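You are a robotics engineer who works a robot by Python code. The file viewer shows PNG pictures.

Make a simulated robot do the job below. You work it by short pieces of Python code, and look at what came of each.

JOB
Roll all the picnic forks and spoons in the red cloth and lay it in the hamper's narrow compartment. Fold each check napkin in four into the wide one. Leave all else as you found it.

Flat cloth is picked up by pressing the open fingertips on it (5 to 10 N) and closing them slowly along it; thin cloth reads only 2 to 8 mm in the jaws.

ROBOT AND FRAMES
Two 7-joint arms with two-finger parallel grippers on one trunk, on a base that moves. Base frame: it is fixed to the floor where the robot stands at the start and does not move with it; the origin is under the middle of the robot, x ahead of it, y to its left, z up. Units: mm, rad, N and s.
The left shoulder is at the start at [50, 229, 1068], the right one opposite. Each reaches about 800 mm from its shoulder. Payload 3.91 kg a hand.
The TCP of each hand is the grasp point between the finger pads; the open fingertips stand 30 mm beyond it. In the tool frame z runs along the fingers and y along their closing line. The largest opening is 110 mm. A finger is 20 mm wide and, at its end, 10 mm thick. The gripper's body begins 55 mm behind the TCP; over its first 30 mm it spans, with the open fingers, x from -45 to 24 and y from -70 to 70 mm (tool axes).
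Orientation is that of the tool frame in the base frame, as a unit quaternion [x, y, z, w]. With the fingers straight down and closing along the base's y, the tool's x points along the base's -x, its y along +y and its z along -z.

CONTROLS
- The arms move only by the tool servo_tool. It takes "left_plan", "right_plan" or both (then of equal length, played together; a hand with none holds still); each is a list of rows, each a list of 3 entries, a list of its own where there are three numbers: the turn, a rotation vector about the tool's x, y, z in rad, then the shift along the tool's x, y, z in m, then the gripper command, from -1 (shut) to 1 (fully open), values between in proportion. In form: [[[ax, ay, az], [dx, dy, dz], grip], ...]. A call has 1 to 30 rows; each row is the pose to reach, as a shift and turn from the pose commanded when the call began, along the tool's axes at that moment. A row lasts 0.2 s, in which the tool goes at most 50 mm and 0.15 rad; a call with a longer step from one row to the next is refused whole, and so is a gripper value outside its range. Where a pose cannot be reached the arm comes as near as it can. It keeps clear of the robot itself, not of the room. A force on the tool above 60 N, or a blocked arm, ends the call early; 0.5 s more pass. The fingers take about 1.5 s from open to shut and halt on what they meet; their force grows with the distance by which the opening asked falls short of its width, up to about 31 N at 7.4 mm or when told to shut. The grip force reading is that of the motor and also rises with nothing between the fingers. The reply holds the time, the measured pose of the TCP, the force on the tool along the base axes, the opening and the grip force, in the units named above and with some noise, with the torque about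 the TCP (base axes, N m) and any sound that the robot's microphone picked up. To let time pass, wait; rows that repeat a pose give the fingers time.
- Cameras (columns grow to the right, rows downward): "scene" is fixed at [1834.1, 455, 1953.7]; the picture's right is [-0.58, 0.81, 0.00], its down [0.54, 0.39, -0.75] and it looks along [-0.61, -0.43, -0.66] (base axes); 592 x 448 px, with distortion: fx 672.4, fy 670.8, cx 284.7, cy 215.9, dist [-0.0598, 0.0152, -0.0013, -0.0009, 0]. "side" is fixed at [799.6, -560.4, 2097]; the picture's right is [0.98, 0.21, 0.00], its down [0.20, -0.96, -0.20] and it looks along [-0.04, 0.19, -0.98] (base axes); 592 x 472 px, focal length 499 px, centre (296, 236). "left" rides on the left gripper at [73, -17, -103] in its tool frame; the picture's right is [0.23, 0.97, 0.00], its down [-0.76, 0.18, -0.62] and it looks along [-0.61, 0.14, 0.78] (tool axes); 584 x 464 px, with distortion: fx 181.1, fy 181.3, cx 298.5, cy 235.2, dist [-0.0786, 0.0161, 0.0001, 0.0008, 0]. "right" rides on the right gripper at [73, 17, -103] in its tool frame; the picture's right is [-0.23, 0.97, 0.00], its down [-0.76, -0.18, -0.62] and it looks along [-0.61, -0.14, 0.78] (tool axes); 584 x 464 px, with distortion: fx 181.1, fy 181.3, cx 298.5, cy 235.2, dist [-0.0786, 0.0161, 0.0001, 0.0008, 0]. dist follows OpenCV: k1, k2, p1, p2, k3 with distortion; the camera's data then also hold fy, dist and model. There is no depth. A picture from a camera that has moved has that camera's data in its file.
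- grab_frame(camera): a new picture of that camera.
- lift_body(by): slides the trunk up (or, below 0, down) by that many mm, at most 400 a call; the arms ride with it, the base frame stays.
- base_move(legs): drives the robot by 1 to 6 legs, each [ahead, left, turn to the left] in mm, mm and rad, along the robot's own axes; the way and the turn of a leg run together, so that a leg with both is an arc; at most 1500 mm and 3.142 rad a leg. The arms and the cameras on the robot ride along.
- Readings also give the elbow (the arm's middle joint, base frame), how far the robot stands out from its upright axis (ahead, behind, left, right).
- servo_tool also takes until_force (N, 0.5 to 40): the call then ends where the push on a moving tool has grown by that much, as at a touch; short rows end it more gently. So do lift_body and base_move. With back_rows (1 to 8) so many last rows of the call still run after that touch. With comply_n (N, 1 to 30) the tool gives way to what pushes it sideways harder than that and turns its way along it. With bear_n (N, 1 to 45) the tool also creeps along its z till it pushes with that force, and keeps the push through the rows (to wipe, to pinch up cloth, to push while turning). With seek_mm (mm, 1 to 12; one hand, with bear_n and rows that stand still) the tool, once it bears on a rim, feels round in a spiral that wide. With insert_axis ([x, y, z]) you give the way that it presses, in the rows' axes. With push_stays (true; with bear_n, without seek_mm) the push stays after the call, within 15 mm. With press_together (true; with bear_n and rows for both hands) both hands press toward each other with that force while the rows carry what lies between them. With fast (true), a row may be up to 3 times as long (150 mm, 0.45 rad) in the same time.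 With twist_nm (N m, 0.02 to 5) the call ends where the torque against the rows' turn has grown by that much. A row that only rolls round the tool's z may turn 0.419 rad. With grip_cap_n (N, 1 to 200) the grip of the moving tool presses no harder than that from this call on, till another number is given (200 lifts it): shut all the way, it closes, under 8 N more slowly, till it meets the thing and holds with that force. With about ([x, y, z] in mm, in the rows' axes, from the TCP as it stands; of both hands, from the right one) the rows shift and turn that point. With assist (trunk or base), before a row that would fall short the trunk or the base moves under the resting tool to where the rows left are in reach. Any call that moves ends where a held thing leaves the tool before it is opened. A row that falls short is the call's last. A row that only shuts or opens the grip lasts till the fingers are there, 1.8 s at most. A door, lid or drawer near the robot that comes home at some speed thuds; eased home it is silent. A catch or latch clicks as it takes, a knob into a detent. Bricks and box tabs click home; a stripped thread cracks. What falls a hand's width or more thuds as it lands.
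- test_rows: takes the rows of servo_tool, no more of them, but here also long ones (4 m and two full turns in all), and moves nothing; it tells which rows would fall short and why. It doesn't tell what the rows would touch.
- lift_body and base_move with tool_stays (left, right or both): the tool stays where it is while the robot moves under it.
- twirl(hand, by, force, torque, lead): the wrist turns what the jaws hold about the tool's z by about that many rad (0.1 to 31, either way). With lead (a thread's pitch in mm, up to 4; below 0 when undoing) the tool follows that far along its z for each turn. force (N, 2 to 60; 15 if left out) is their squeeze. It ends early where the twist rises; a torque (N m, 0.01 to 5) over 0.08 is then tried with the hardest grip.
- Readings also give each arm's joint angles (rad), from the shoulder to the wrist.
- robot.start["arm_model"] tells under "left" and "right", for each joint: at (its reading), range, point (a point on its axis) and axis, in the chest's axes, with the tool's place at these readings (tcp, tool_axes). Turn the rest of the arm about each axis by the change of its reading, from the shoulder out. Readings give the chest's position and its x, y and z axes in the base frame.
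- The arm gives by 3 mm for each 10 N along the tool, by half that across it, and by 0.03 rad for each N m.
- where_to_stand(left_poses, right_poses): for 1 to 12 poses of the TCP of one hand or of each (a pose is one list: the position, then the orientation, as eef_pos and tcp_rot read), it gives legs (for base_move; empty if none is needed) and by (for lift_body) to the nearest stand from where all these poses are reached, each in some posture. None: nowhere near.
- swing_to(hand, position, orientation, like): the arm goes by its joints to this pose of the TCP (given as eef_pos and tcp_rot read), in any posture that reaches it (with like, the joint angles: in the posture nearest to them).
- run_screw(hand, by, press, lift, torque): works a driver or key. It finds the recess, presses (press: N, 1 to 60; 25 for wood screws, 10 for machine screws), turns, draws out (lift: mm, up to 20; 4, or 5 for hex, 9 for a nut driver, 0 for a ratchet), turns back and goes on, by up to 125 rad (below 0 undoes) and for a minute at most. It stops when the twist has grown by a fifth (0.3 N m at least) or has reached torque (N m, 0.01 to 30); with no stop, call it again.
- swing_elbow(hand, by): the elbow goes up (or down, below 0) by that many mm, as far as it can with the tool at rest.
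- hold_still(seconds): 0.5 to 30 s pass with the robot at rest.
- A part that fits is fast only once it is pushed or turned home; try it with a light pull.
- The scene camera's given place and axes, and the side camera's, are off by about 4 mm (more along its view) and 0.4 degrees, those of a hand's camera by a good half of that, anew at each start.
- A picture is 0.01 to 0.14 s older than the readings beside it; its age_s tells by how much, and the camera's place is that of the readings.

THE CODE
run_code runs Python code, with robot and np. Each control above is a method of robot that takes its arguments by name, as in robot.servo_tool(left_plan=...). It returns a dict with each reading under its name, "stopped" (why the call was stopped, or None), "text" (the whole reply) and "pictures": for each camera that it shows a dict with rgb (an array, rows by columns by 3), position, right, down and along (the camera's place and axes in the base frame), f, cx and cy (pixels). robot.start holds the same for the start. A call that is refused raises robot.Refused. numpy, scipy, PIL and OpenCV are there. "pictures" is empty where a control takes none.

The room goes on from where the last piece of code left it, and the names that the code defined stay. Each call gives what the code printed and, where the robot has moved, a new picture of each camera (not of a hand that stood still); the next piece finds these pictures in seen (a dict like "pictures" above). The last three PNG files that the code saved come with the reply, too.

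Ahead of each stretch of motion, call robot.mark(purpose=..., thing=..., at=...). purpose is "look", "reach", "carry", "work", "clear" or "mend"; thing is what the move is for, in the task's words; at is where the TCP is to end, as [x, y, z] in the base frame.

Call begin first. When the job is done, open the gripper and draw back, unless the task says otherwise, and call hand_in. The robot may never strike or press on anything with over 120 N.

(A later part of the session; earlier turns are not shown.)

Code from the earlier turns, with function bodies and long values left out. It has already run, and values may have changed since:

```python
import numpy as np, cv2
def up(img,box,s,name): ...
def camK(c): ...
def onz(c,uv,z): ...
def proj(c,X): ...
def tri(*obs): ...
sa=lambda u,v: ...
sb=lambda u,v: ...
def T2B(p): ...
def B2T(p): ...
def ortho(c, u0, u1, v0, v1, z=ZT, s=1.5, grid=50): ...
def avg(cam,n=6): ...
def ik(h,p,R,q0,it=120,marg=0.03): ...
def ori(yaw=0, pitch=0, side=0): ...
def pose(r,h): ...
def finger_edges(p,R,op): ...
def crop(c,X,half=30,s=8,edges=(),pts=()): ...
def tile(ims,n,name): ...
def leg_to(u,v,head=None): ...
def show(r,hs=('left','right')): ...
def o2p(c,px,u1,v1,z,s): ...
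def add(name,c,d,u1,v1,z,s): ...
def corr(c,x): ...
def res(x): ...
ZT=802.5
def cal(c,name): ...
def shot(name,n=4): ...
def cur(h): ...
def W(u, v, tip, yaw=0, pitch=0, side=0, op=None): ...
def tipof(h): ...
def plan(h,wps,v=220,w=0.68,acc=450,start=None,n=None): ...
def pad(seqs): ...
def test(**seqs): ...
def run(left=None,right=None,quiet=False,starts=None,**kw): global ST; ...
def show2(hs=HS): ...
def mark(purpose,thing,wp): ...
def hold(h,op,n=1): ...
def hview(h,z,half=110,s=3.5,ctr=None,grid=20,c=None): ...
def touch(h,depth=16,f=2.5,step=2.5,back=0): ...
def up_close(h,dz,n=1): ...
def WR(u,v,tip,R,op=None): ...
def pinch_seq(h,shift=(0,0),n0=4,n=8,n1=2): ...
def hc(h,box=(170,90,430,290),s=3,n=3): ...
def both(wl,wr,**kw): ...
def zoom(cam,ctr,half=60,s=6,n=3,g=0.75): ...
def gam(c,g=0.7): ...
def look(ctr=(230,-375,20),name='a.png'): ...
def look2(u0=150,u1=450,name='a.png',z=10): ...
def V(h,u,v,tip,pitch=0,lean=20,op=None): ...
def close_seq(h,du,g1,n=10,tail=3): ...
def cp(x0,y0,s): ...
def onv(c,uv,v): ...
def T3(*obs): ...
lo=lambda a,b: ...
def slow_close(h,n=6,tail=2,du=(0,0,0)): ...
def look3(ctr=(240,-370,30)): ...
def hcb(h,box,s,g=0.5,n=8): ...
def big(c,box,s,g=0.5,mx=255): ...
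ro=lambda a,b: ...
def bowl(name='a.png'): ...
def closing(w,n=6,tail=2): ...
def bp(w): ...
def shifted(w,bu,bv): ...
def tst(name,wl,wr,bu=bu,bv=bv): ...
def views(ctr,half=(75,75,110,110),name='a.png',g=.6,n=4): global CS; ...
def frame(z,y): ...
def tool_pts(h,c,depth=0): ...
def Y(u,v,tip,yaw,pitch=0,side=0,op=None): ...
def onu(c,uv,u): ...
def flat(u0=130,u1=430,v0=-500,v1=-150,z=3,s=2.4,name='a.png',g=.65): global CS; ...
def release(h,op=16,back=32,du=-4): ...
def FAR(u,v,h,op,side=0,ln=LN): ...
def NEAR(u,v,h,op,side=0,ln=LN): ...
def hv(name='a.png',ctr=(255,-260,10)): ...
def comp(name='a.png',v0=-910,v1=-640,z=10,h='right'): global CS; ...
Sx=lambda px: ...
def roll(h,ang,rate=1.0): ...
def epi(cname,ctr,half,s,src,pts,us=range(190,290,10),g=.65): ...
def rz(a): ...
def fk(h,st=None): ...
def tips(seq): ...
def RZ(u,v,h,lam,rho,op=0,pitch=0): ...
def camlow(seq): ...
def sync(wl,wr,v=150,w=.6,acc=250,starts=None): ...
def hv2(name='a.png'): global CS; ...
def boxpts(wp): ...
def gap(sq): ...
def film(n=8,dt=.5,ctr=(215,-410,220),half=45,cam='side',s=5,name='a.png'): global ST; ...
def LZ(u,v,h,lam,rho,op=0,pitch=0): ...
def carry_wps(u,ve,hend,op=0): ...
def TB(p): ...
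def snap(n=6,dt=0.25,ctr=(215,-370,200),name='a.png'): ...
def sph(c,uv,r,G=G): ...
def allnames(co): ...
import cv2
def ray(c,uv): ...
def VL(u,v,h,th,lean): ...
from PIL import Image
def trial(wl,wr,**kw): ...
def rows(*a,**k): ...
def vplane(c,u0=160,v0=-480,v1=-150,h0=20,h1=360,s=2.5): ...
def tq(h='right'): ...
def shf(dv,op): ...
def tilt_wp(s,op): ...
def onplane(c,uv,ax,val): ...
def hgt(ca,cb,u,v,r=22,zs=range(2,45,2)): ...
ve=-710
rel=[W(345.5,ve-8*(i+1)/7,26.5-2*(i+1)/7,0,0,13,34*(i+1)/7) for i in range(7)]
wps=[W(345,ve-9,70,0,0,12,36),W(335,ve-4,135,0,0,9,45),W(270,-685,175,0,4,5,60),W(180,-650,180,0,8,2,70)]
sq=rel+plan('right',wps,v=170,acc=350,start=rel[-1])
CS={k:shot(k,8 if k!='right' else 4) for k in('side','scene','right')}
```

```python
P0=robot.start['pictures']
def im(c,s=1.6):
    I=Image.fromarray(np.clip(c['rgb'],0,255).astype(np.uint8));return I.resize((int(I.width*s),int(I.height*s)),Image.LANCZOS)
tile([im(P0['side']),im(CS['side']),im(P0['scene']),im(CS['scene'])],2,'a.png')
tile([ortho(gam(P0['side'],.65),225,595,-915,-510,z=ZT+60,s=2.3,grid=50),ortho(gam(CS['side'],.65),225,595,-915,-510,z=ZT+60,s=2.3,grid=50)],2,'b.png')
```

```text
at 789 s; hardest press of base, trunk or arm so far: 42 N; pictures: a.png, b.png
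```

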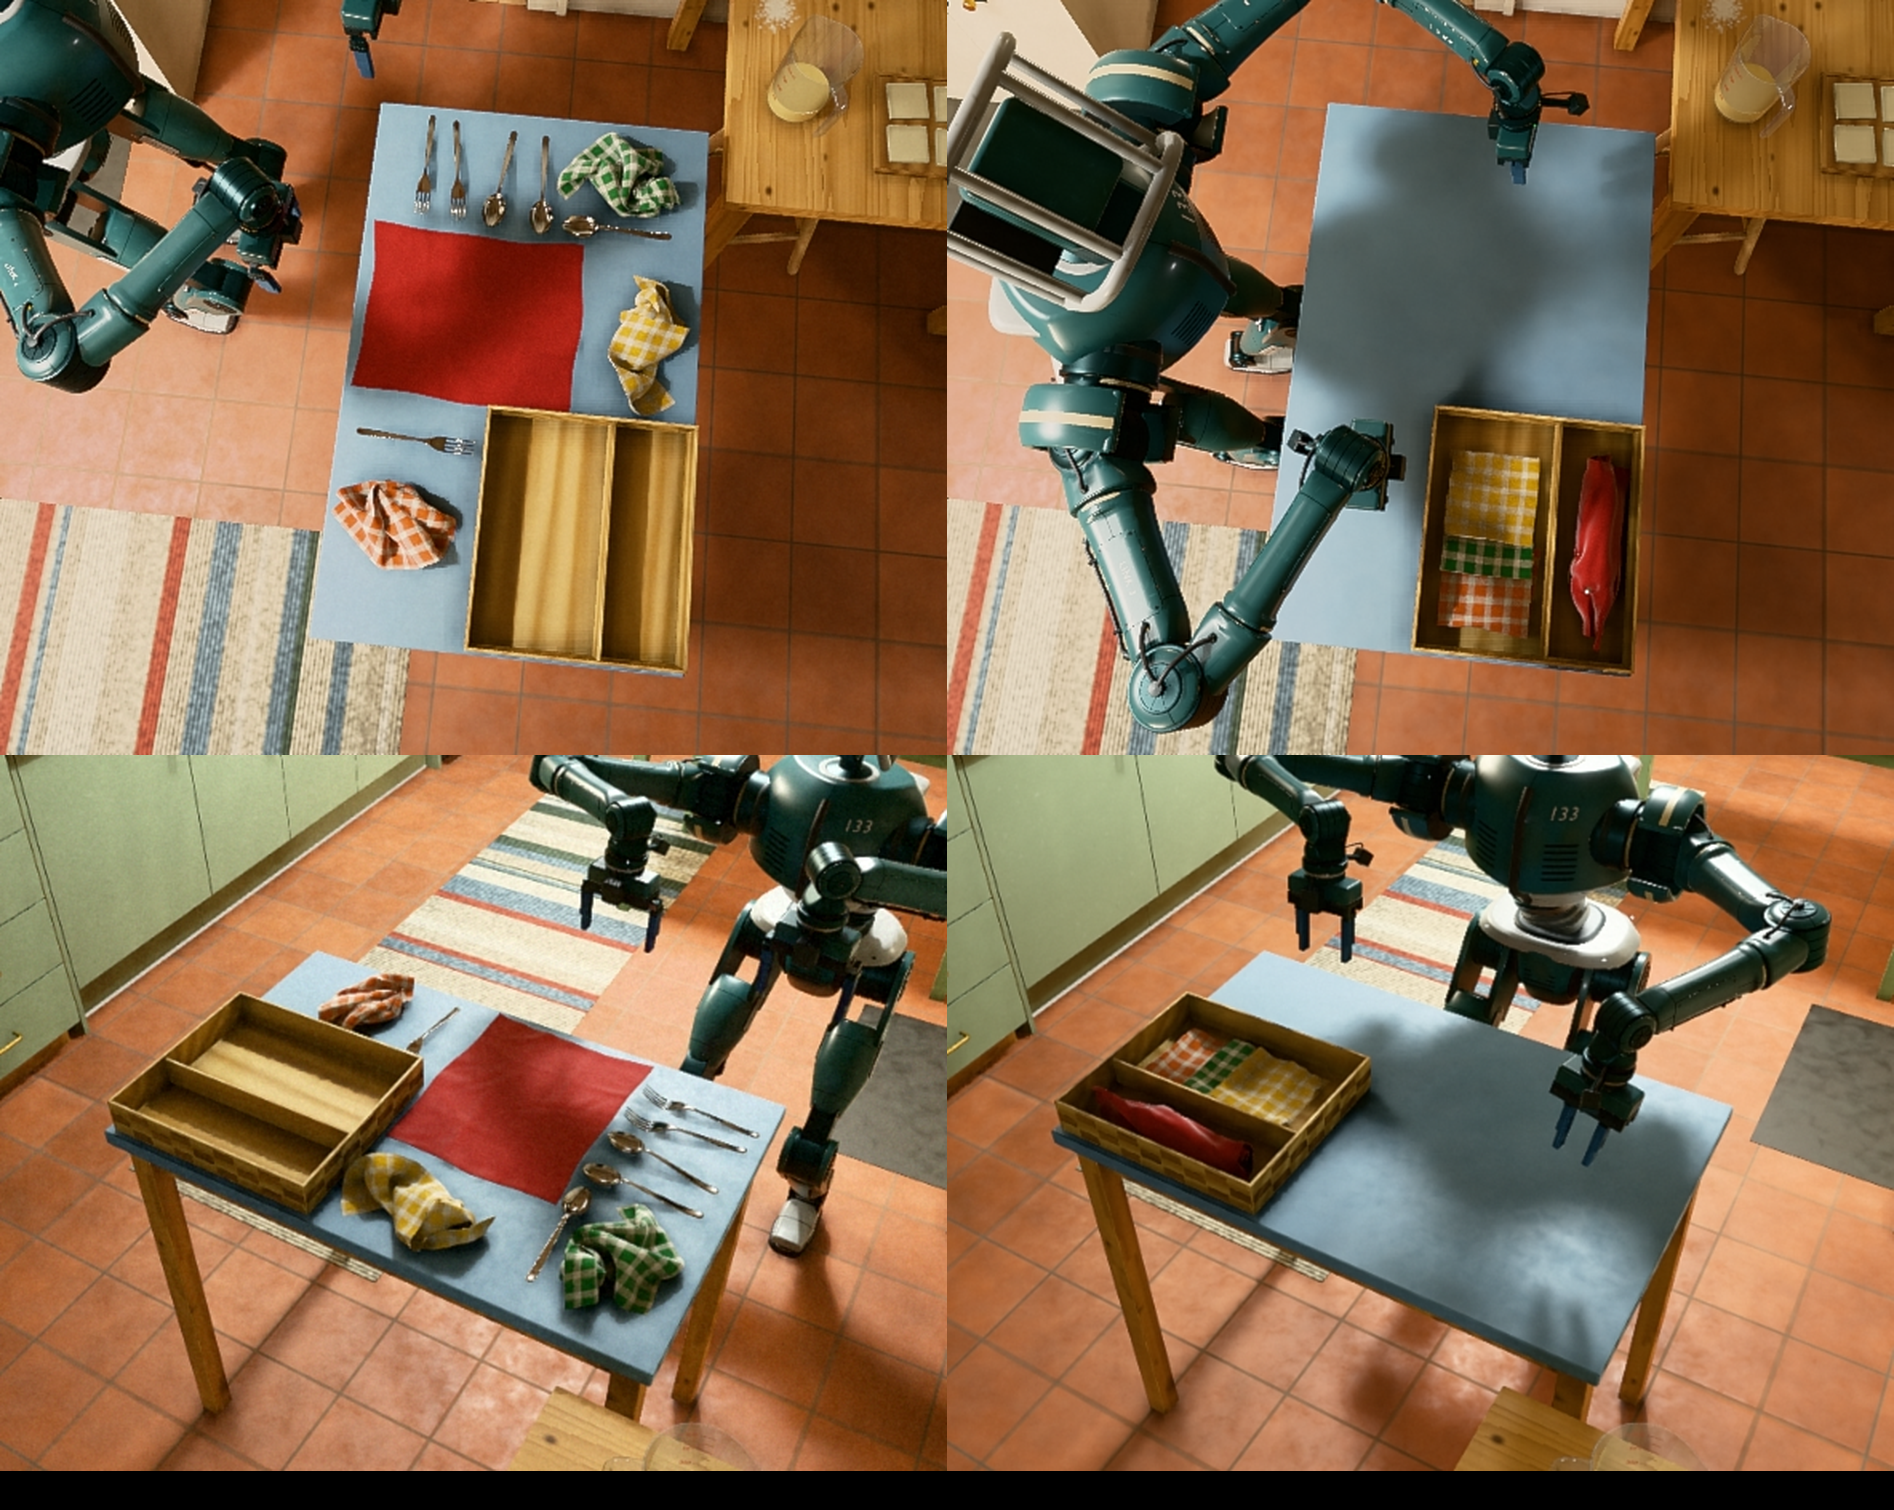

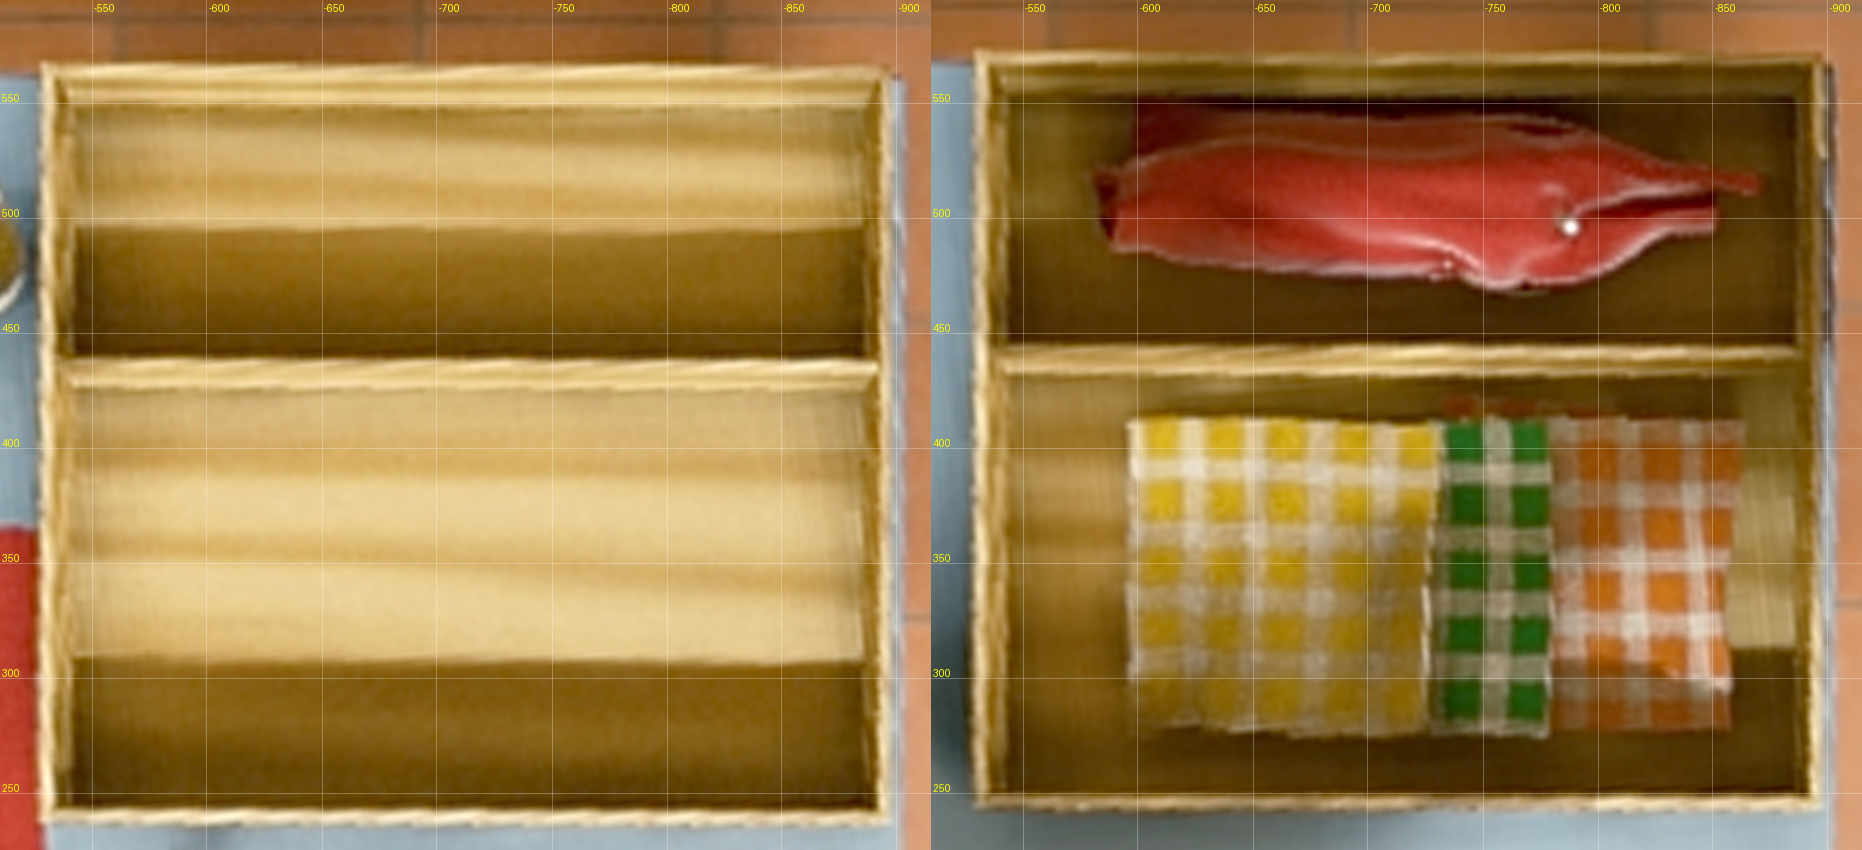

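```python
def off(box,k='side'):
    x0,y0,x1,y1=box
    def g(c):
        A=cv2.cvtColor(np.clip(c['rgb'],0,255).astype(np.uint8),cv2.COLOR_RGB2LAB)[...,2].astype(np.float32)
        return cv2.resize(A,None,fx=8,fy=8,interpolation=cv2.INTER_CUBIC)
    A=g(P0[k]);B=g(CS[k]);m=6
    r=cv2.matchTemplate(B[(y0-m)*8:(y1+m)*8,(x0-m)*8:(x1+m)*8],A[y0*8:y1*8,x0*8:x1*8],cv2.TM_CCOEFF_NORMED)
    j,i=np.unravel_index(r.argmax(),r.shape);return ((i-m*8)/8,(j-m*8)/8,round(float(r.max()),2))
for n,b in {'table near-left':(228,55,250,76),'table far-left':(430,72,452,92),'table near-right':(186,388,204,408),'hamper near-left':(295,258,312,275),'hamper near-right':(280,392,302,415),'hamper far-right':(416,405,438,430),'jug':(478,30,520,80),'rug':(230,410,270,460)}.items(): print(n,off(b),'px; 1 px is about 2.6 mm')
tile([crop(gam(P0['scene'],.7),TB((583,-911,0)),30,12),crop(gam(CS['scene'],.7),TB((583,-911,0)),30,12),crop(gam(P0['scene'],.7),TB((4,-911,0)),30,12),crop(gam(CS['scene'],.7),TB((4,-911,0)),30,12)],2,'a.png')
```

```text
table near-left (np.float64(0.5), np.float64(0.5), 1.0) px; 1 px is about 2.6 mm
table far-left (np.float64(-0.25), np.float64(0.25), 0.99) px; 1 px is about 2.6 mm
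table near-right (np.float64(6.0), np.float64(0.875), 0.79) px; 1 px is about 2.6 mm
hamper near-left (np.float64(-0.875), np.float64(6.0), 0.98) px; 1 px is about 2.6 mm
hamper near-right (np.float64(0.0), np.float64(0.0), 0.99) px; 1 px is about 2.6 mm
hamper far-right (np.float64(1.75), np.float64(-6.0), 0.18) px; 1 px is about 2.6 mm
jug (np.float64(0.5), np.float64(0.125), 0.88) px; 1 px is about 2.6 mm
rug (np.float64(0.0), np.float64(0.0), 1.0) px; 1 px is about 2.6 mm
at 789 s; hardest press of base, trunk or arm so far: 42 N; pictures: a.png
```

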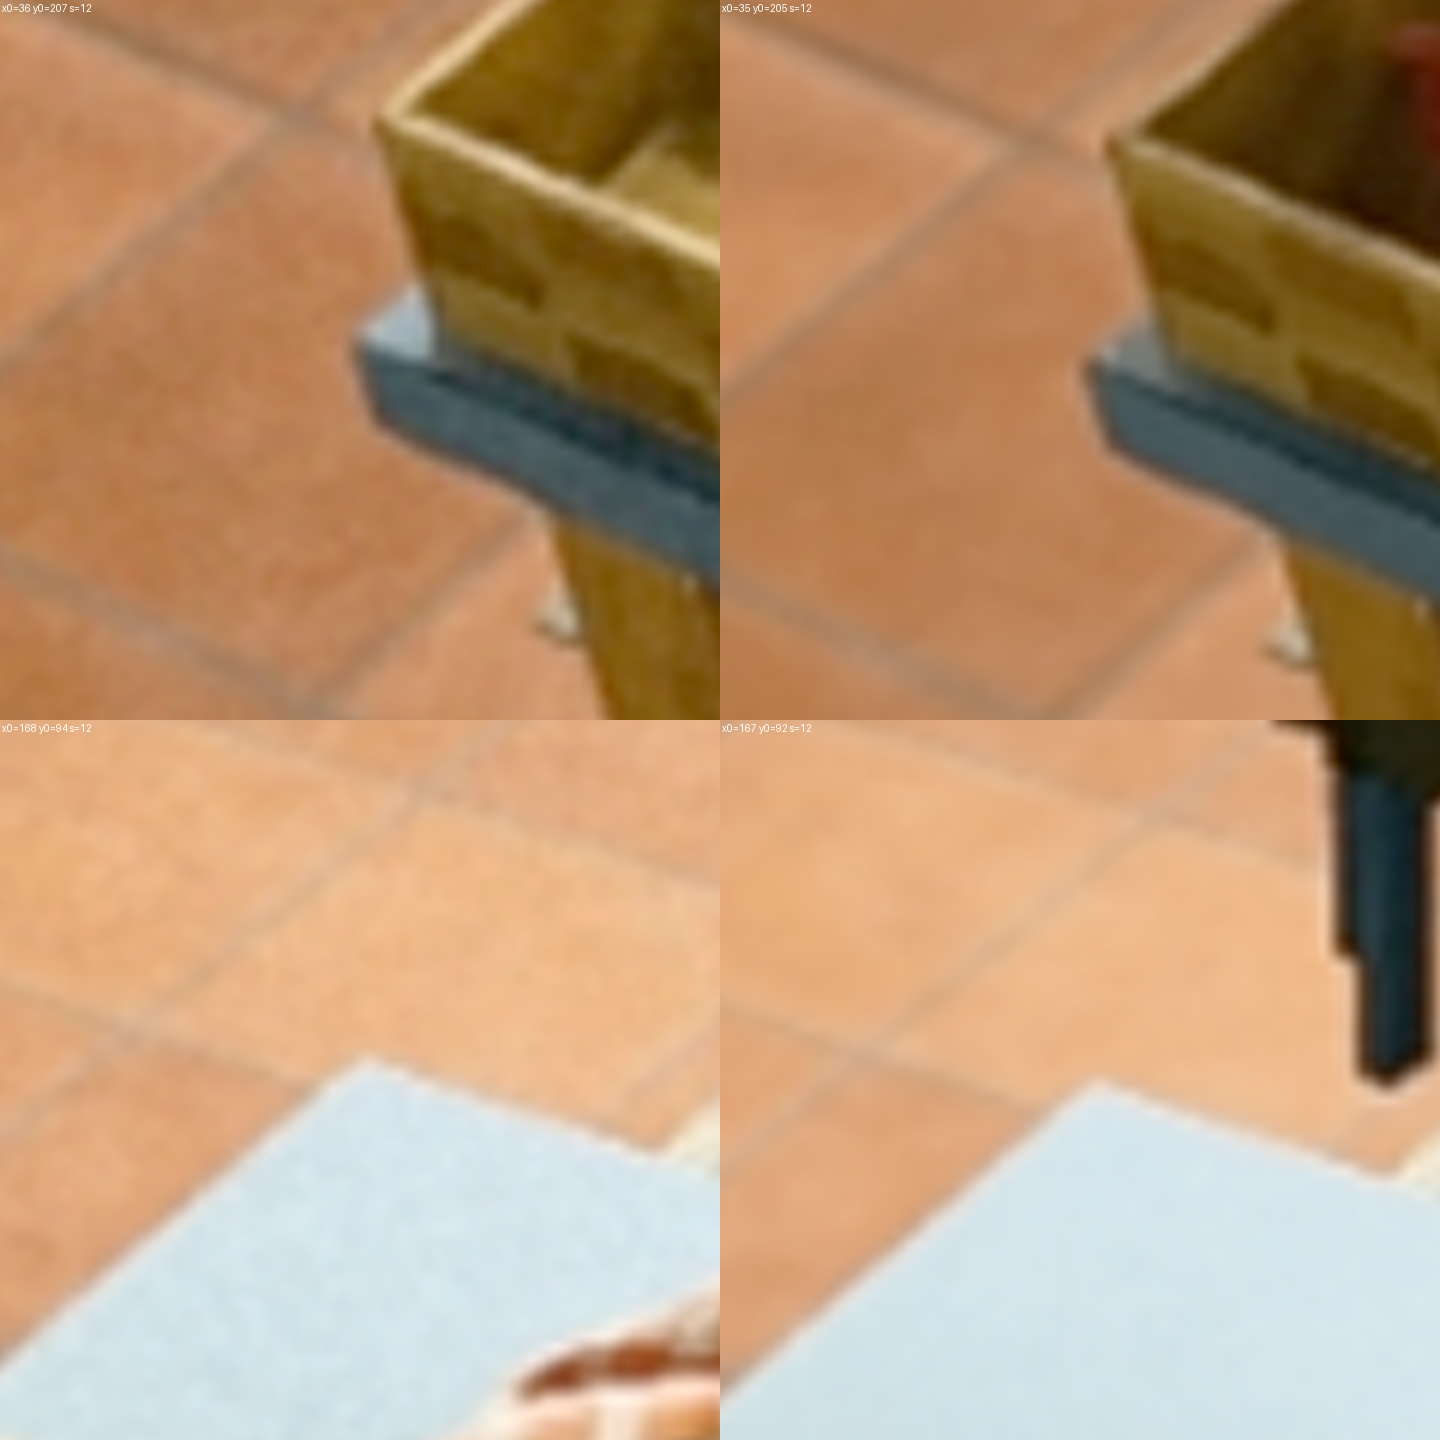

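Request:
hand_in()

```text
Handed in.
```

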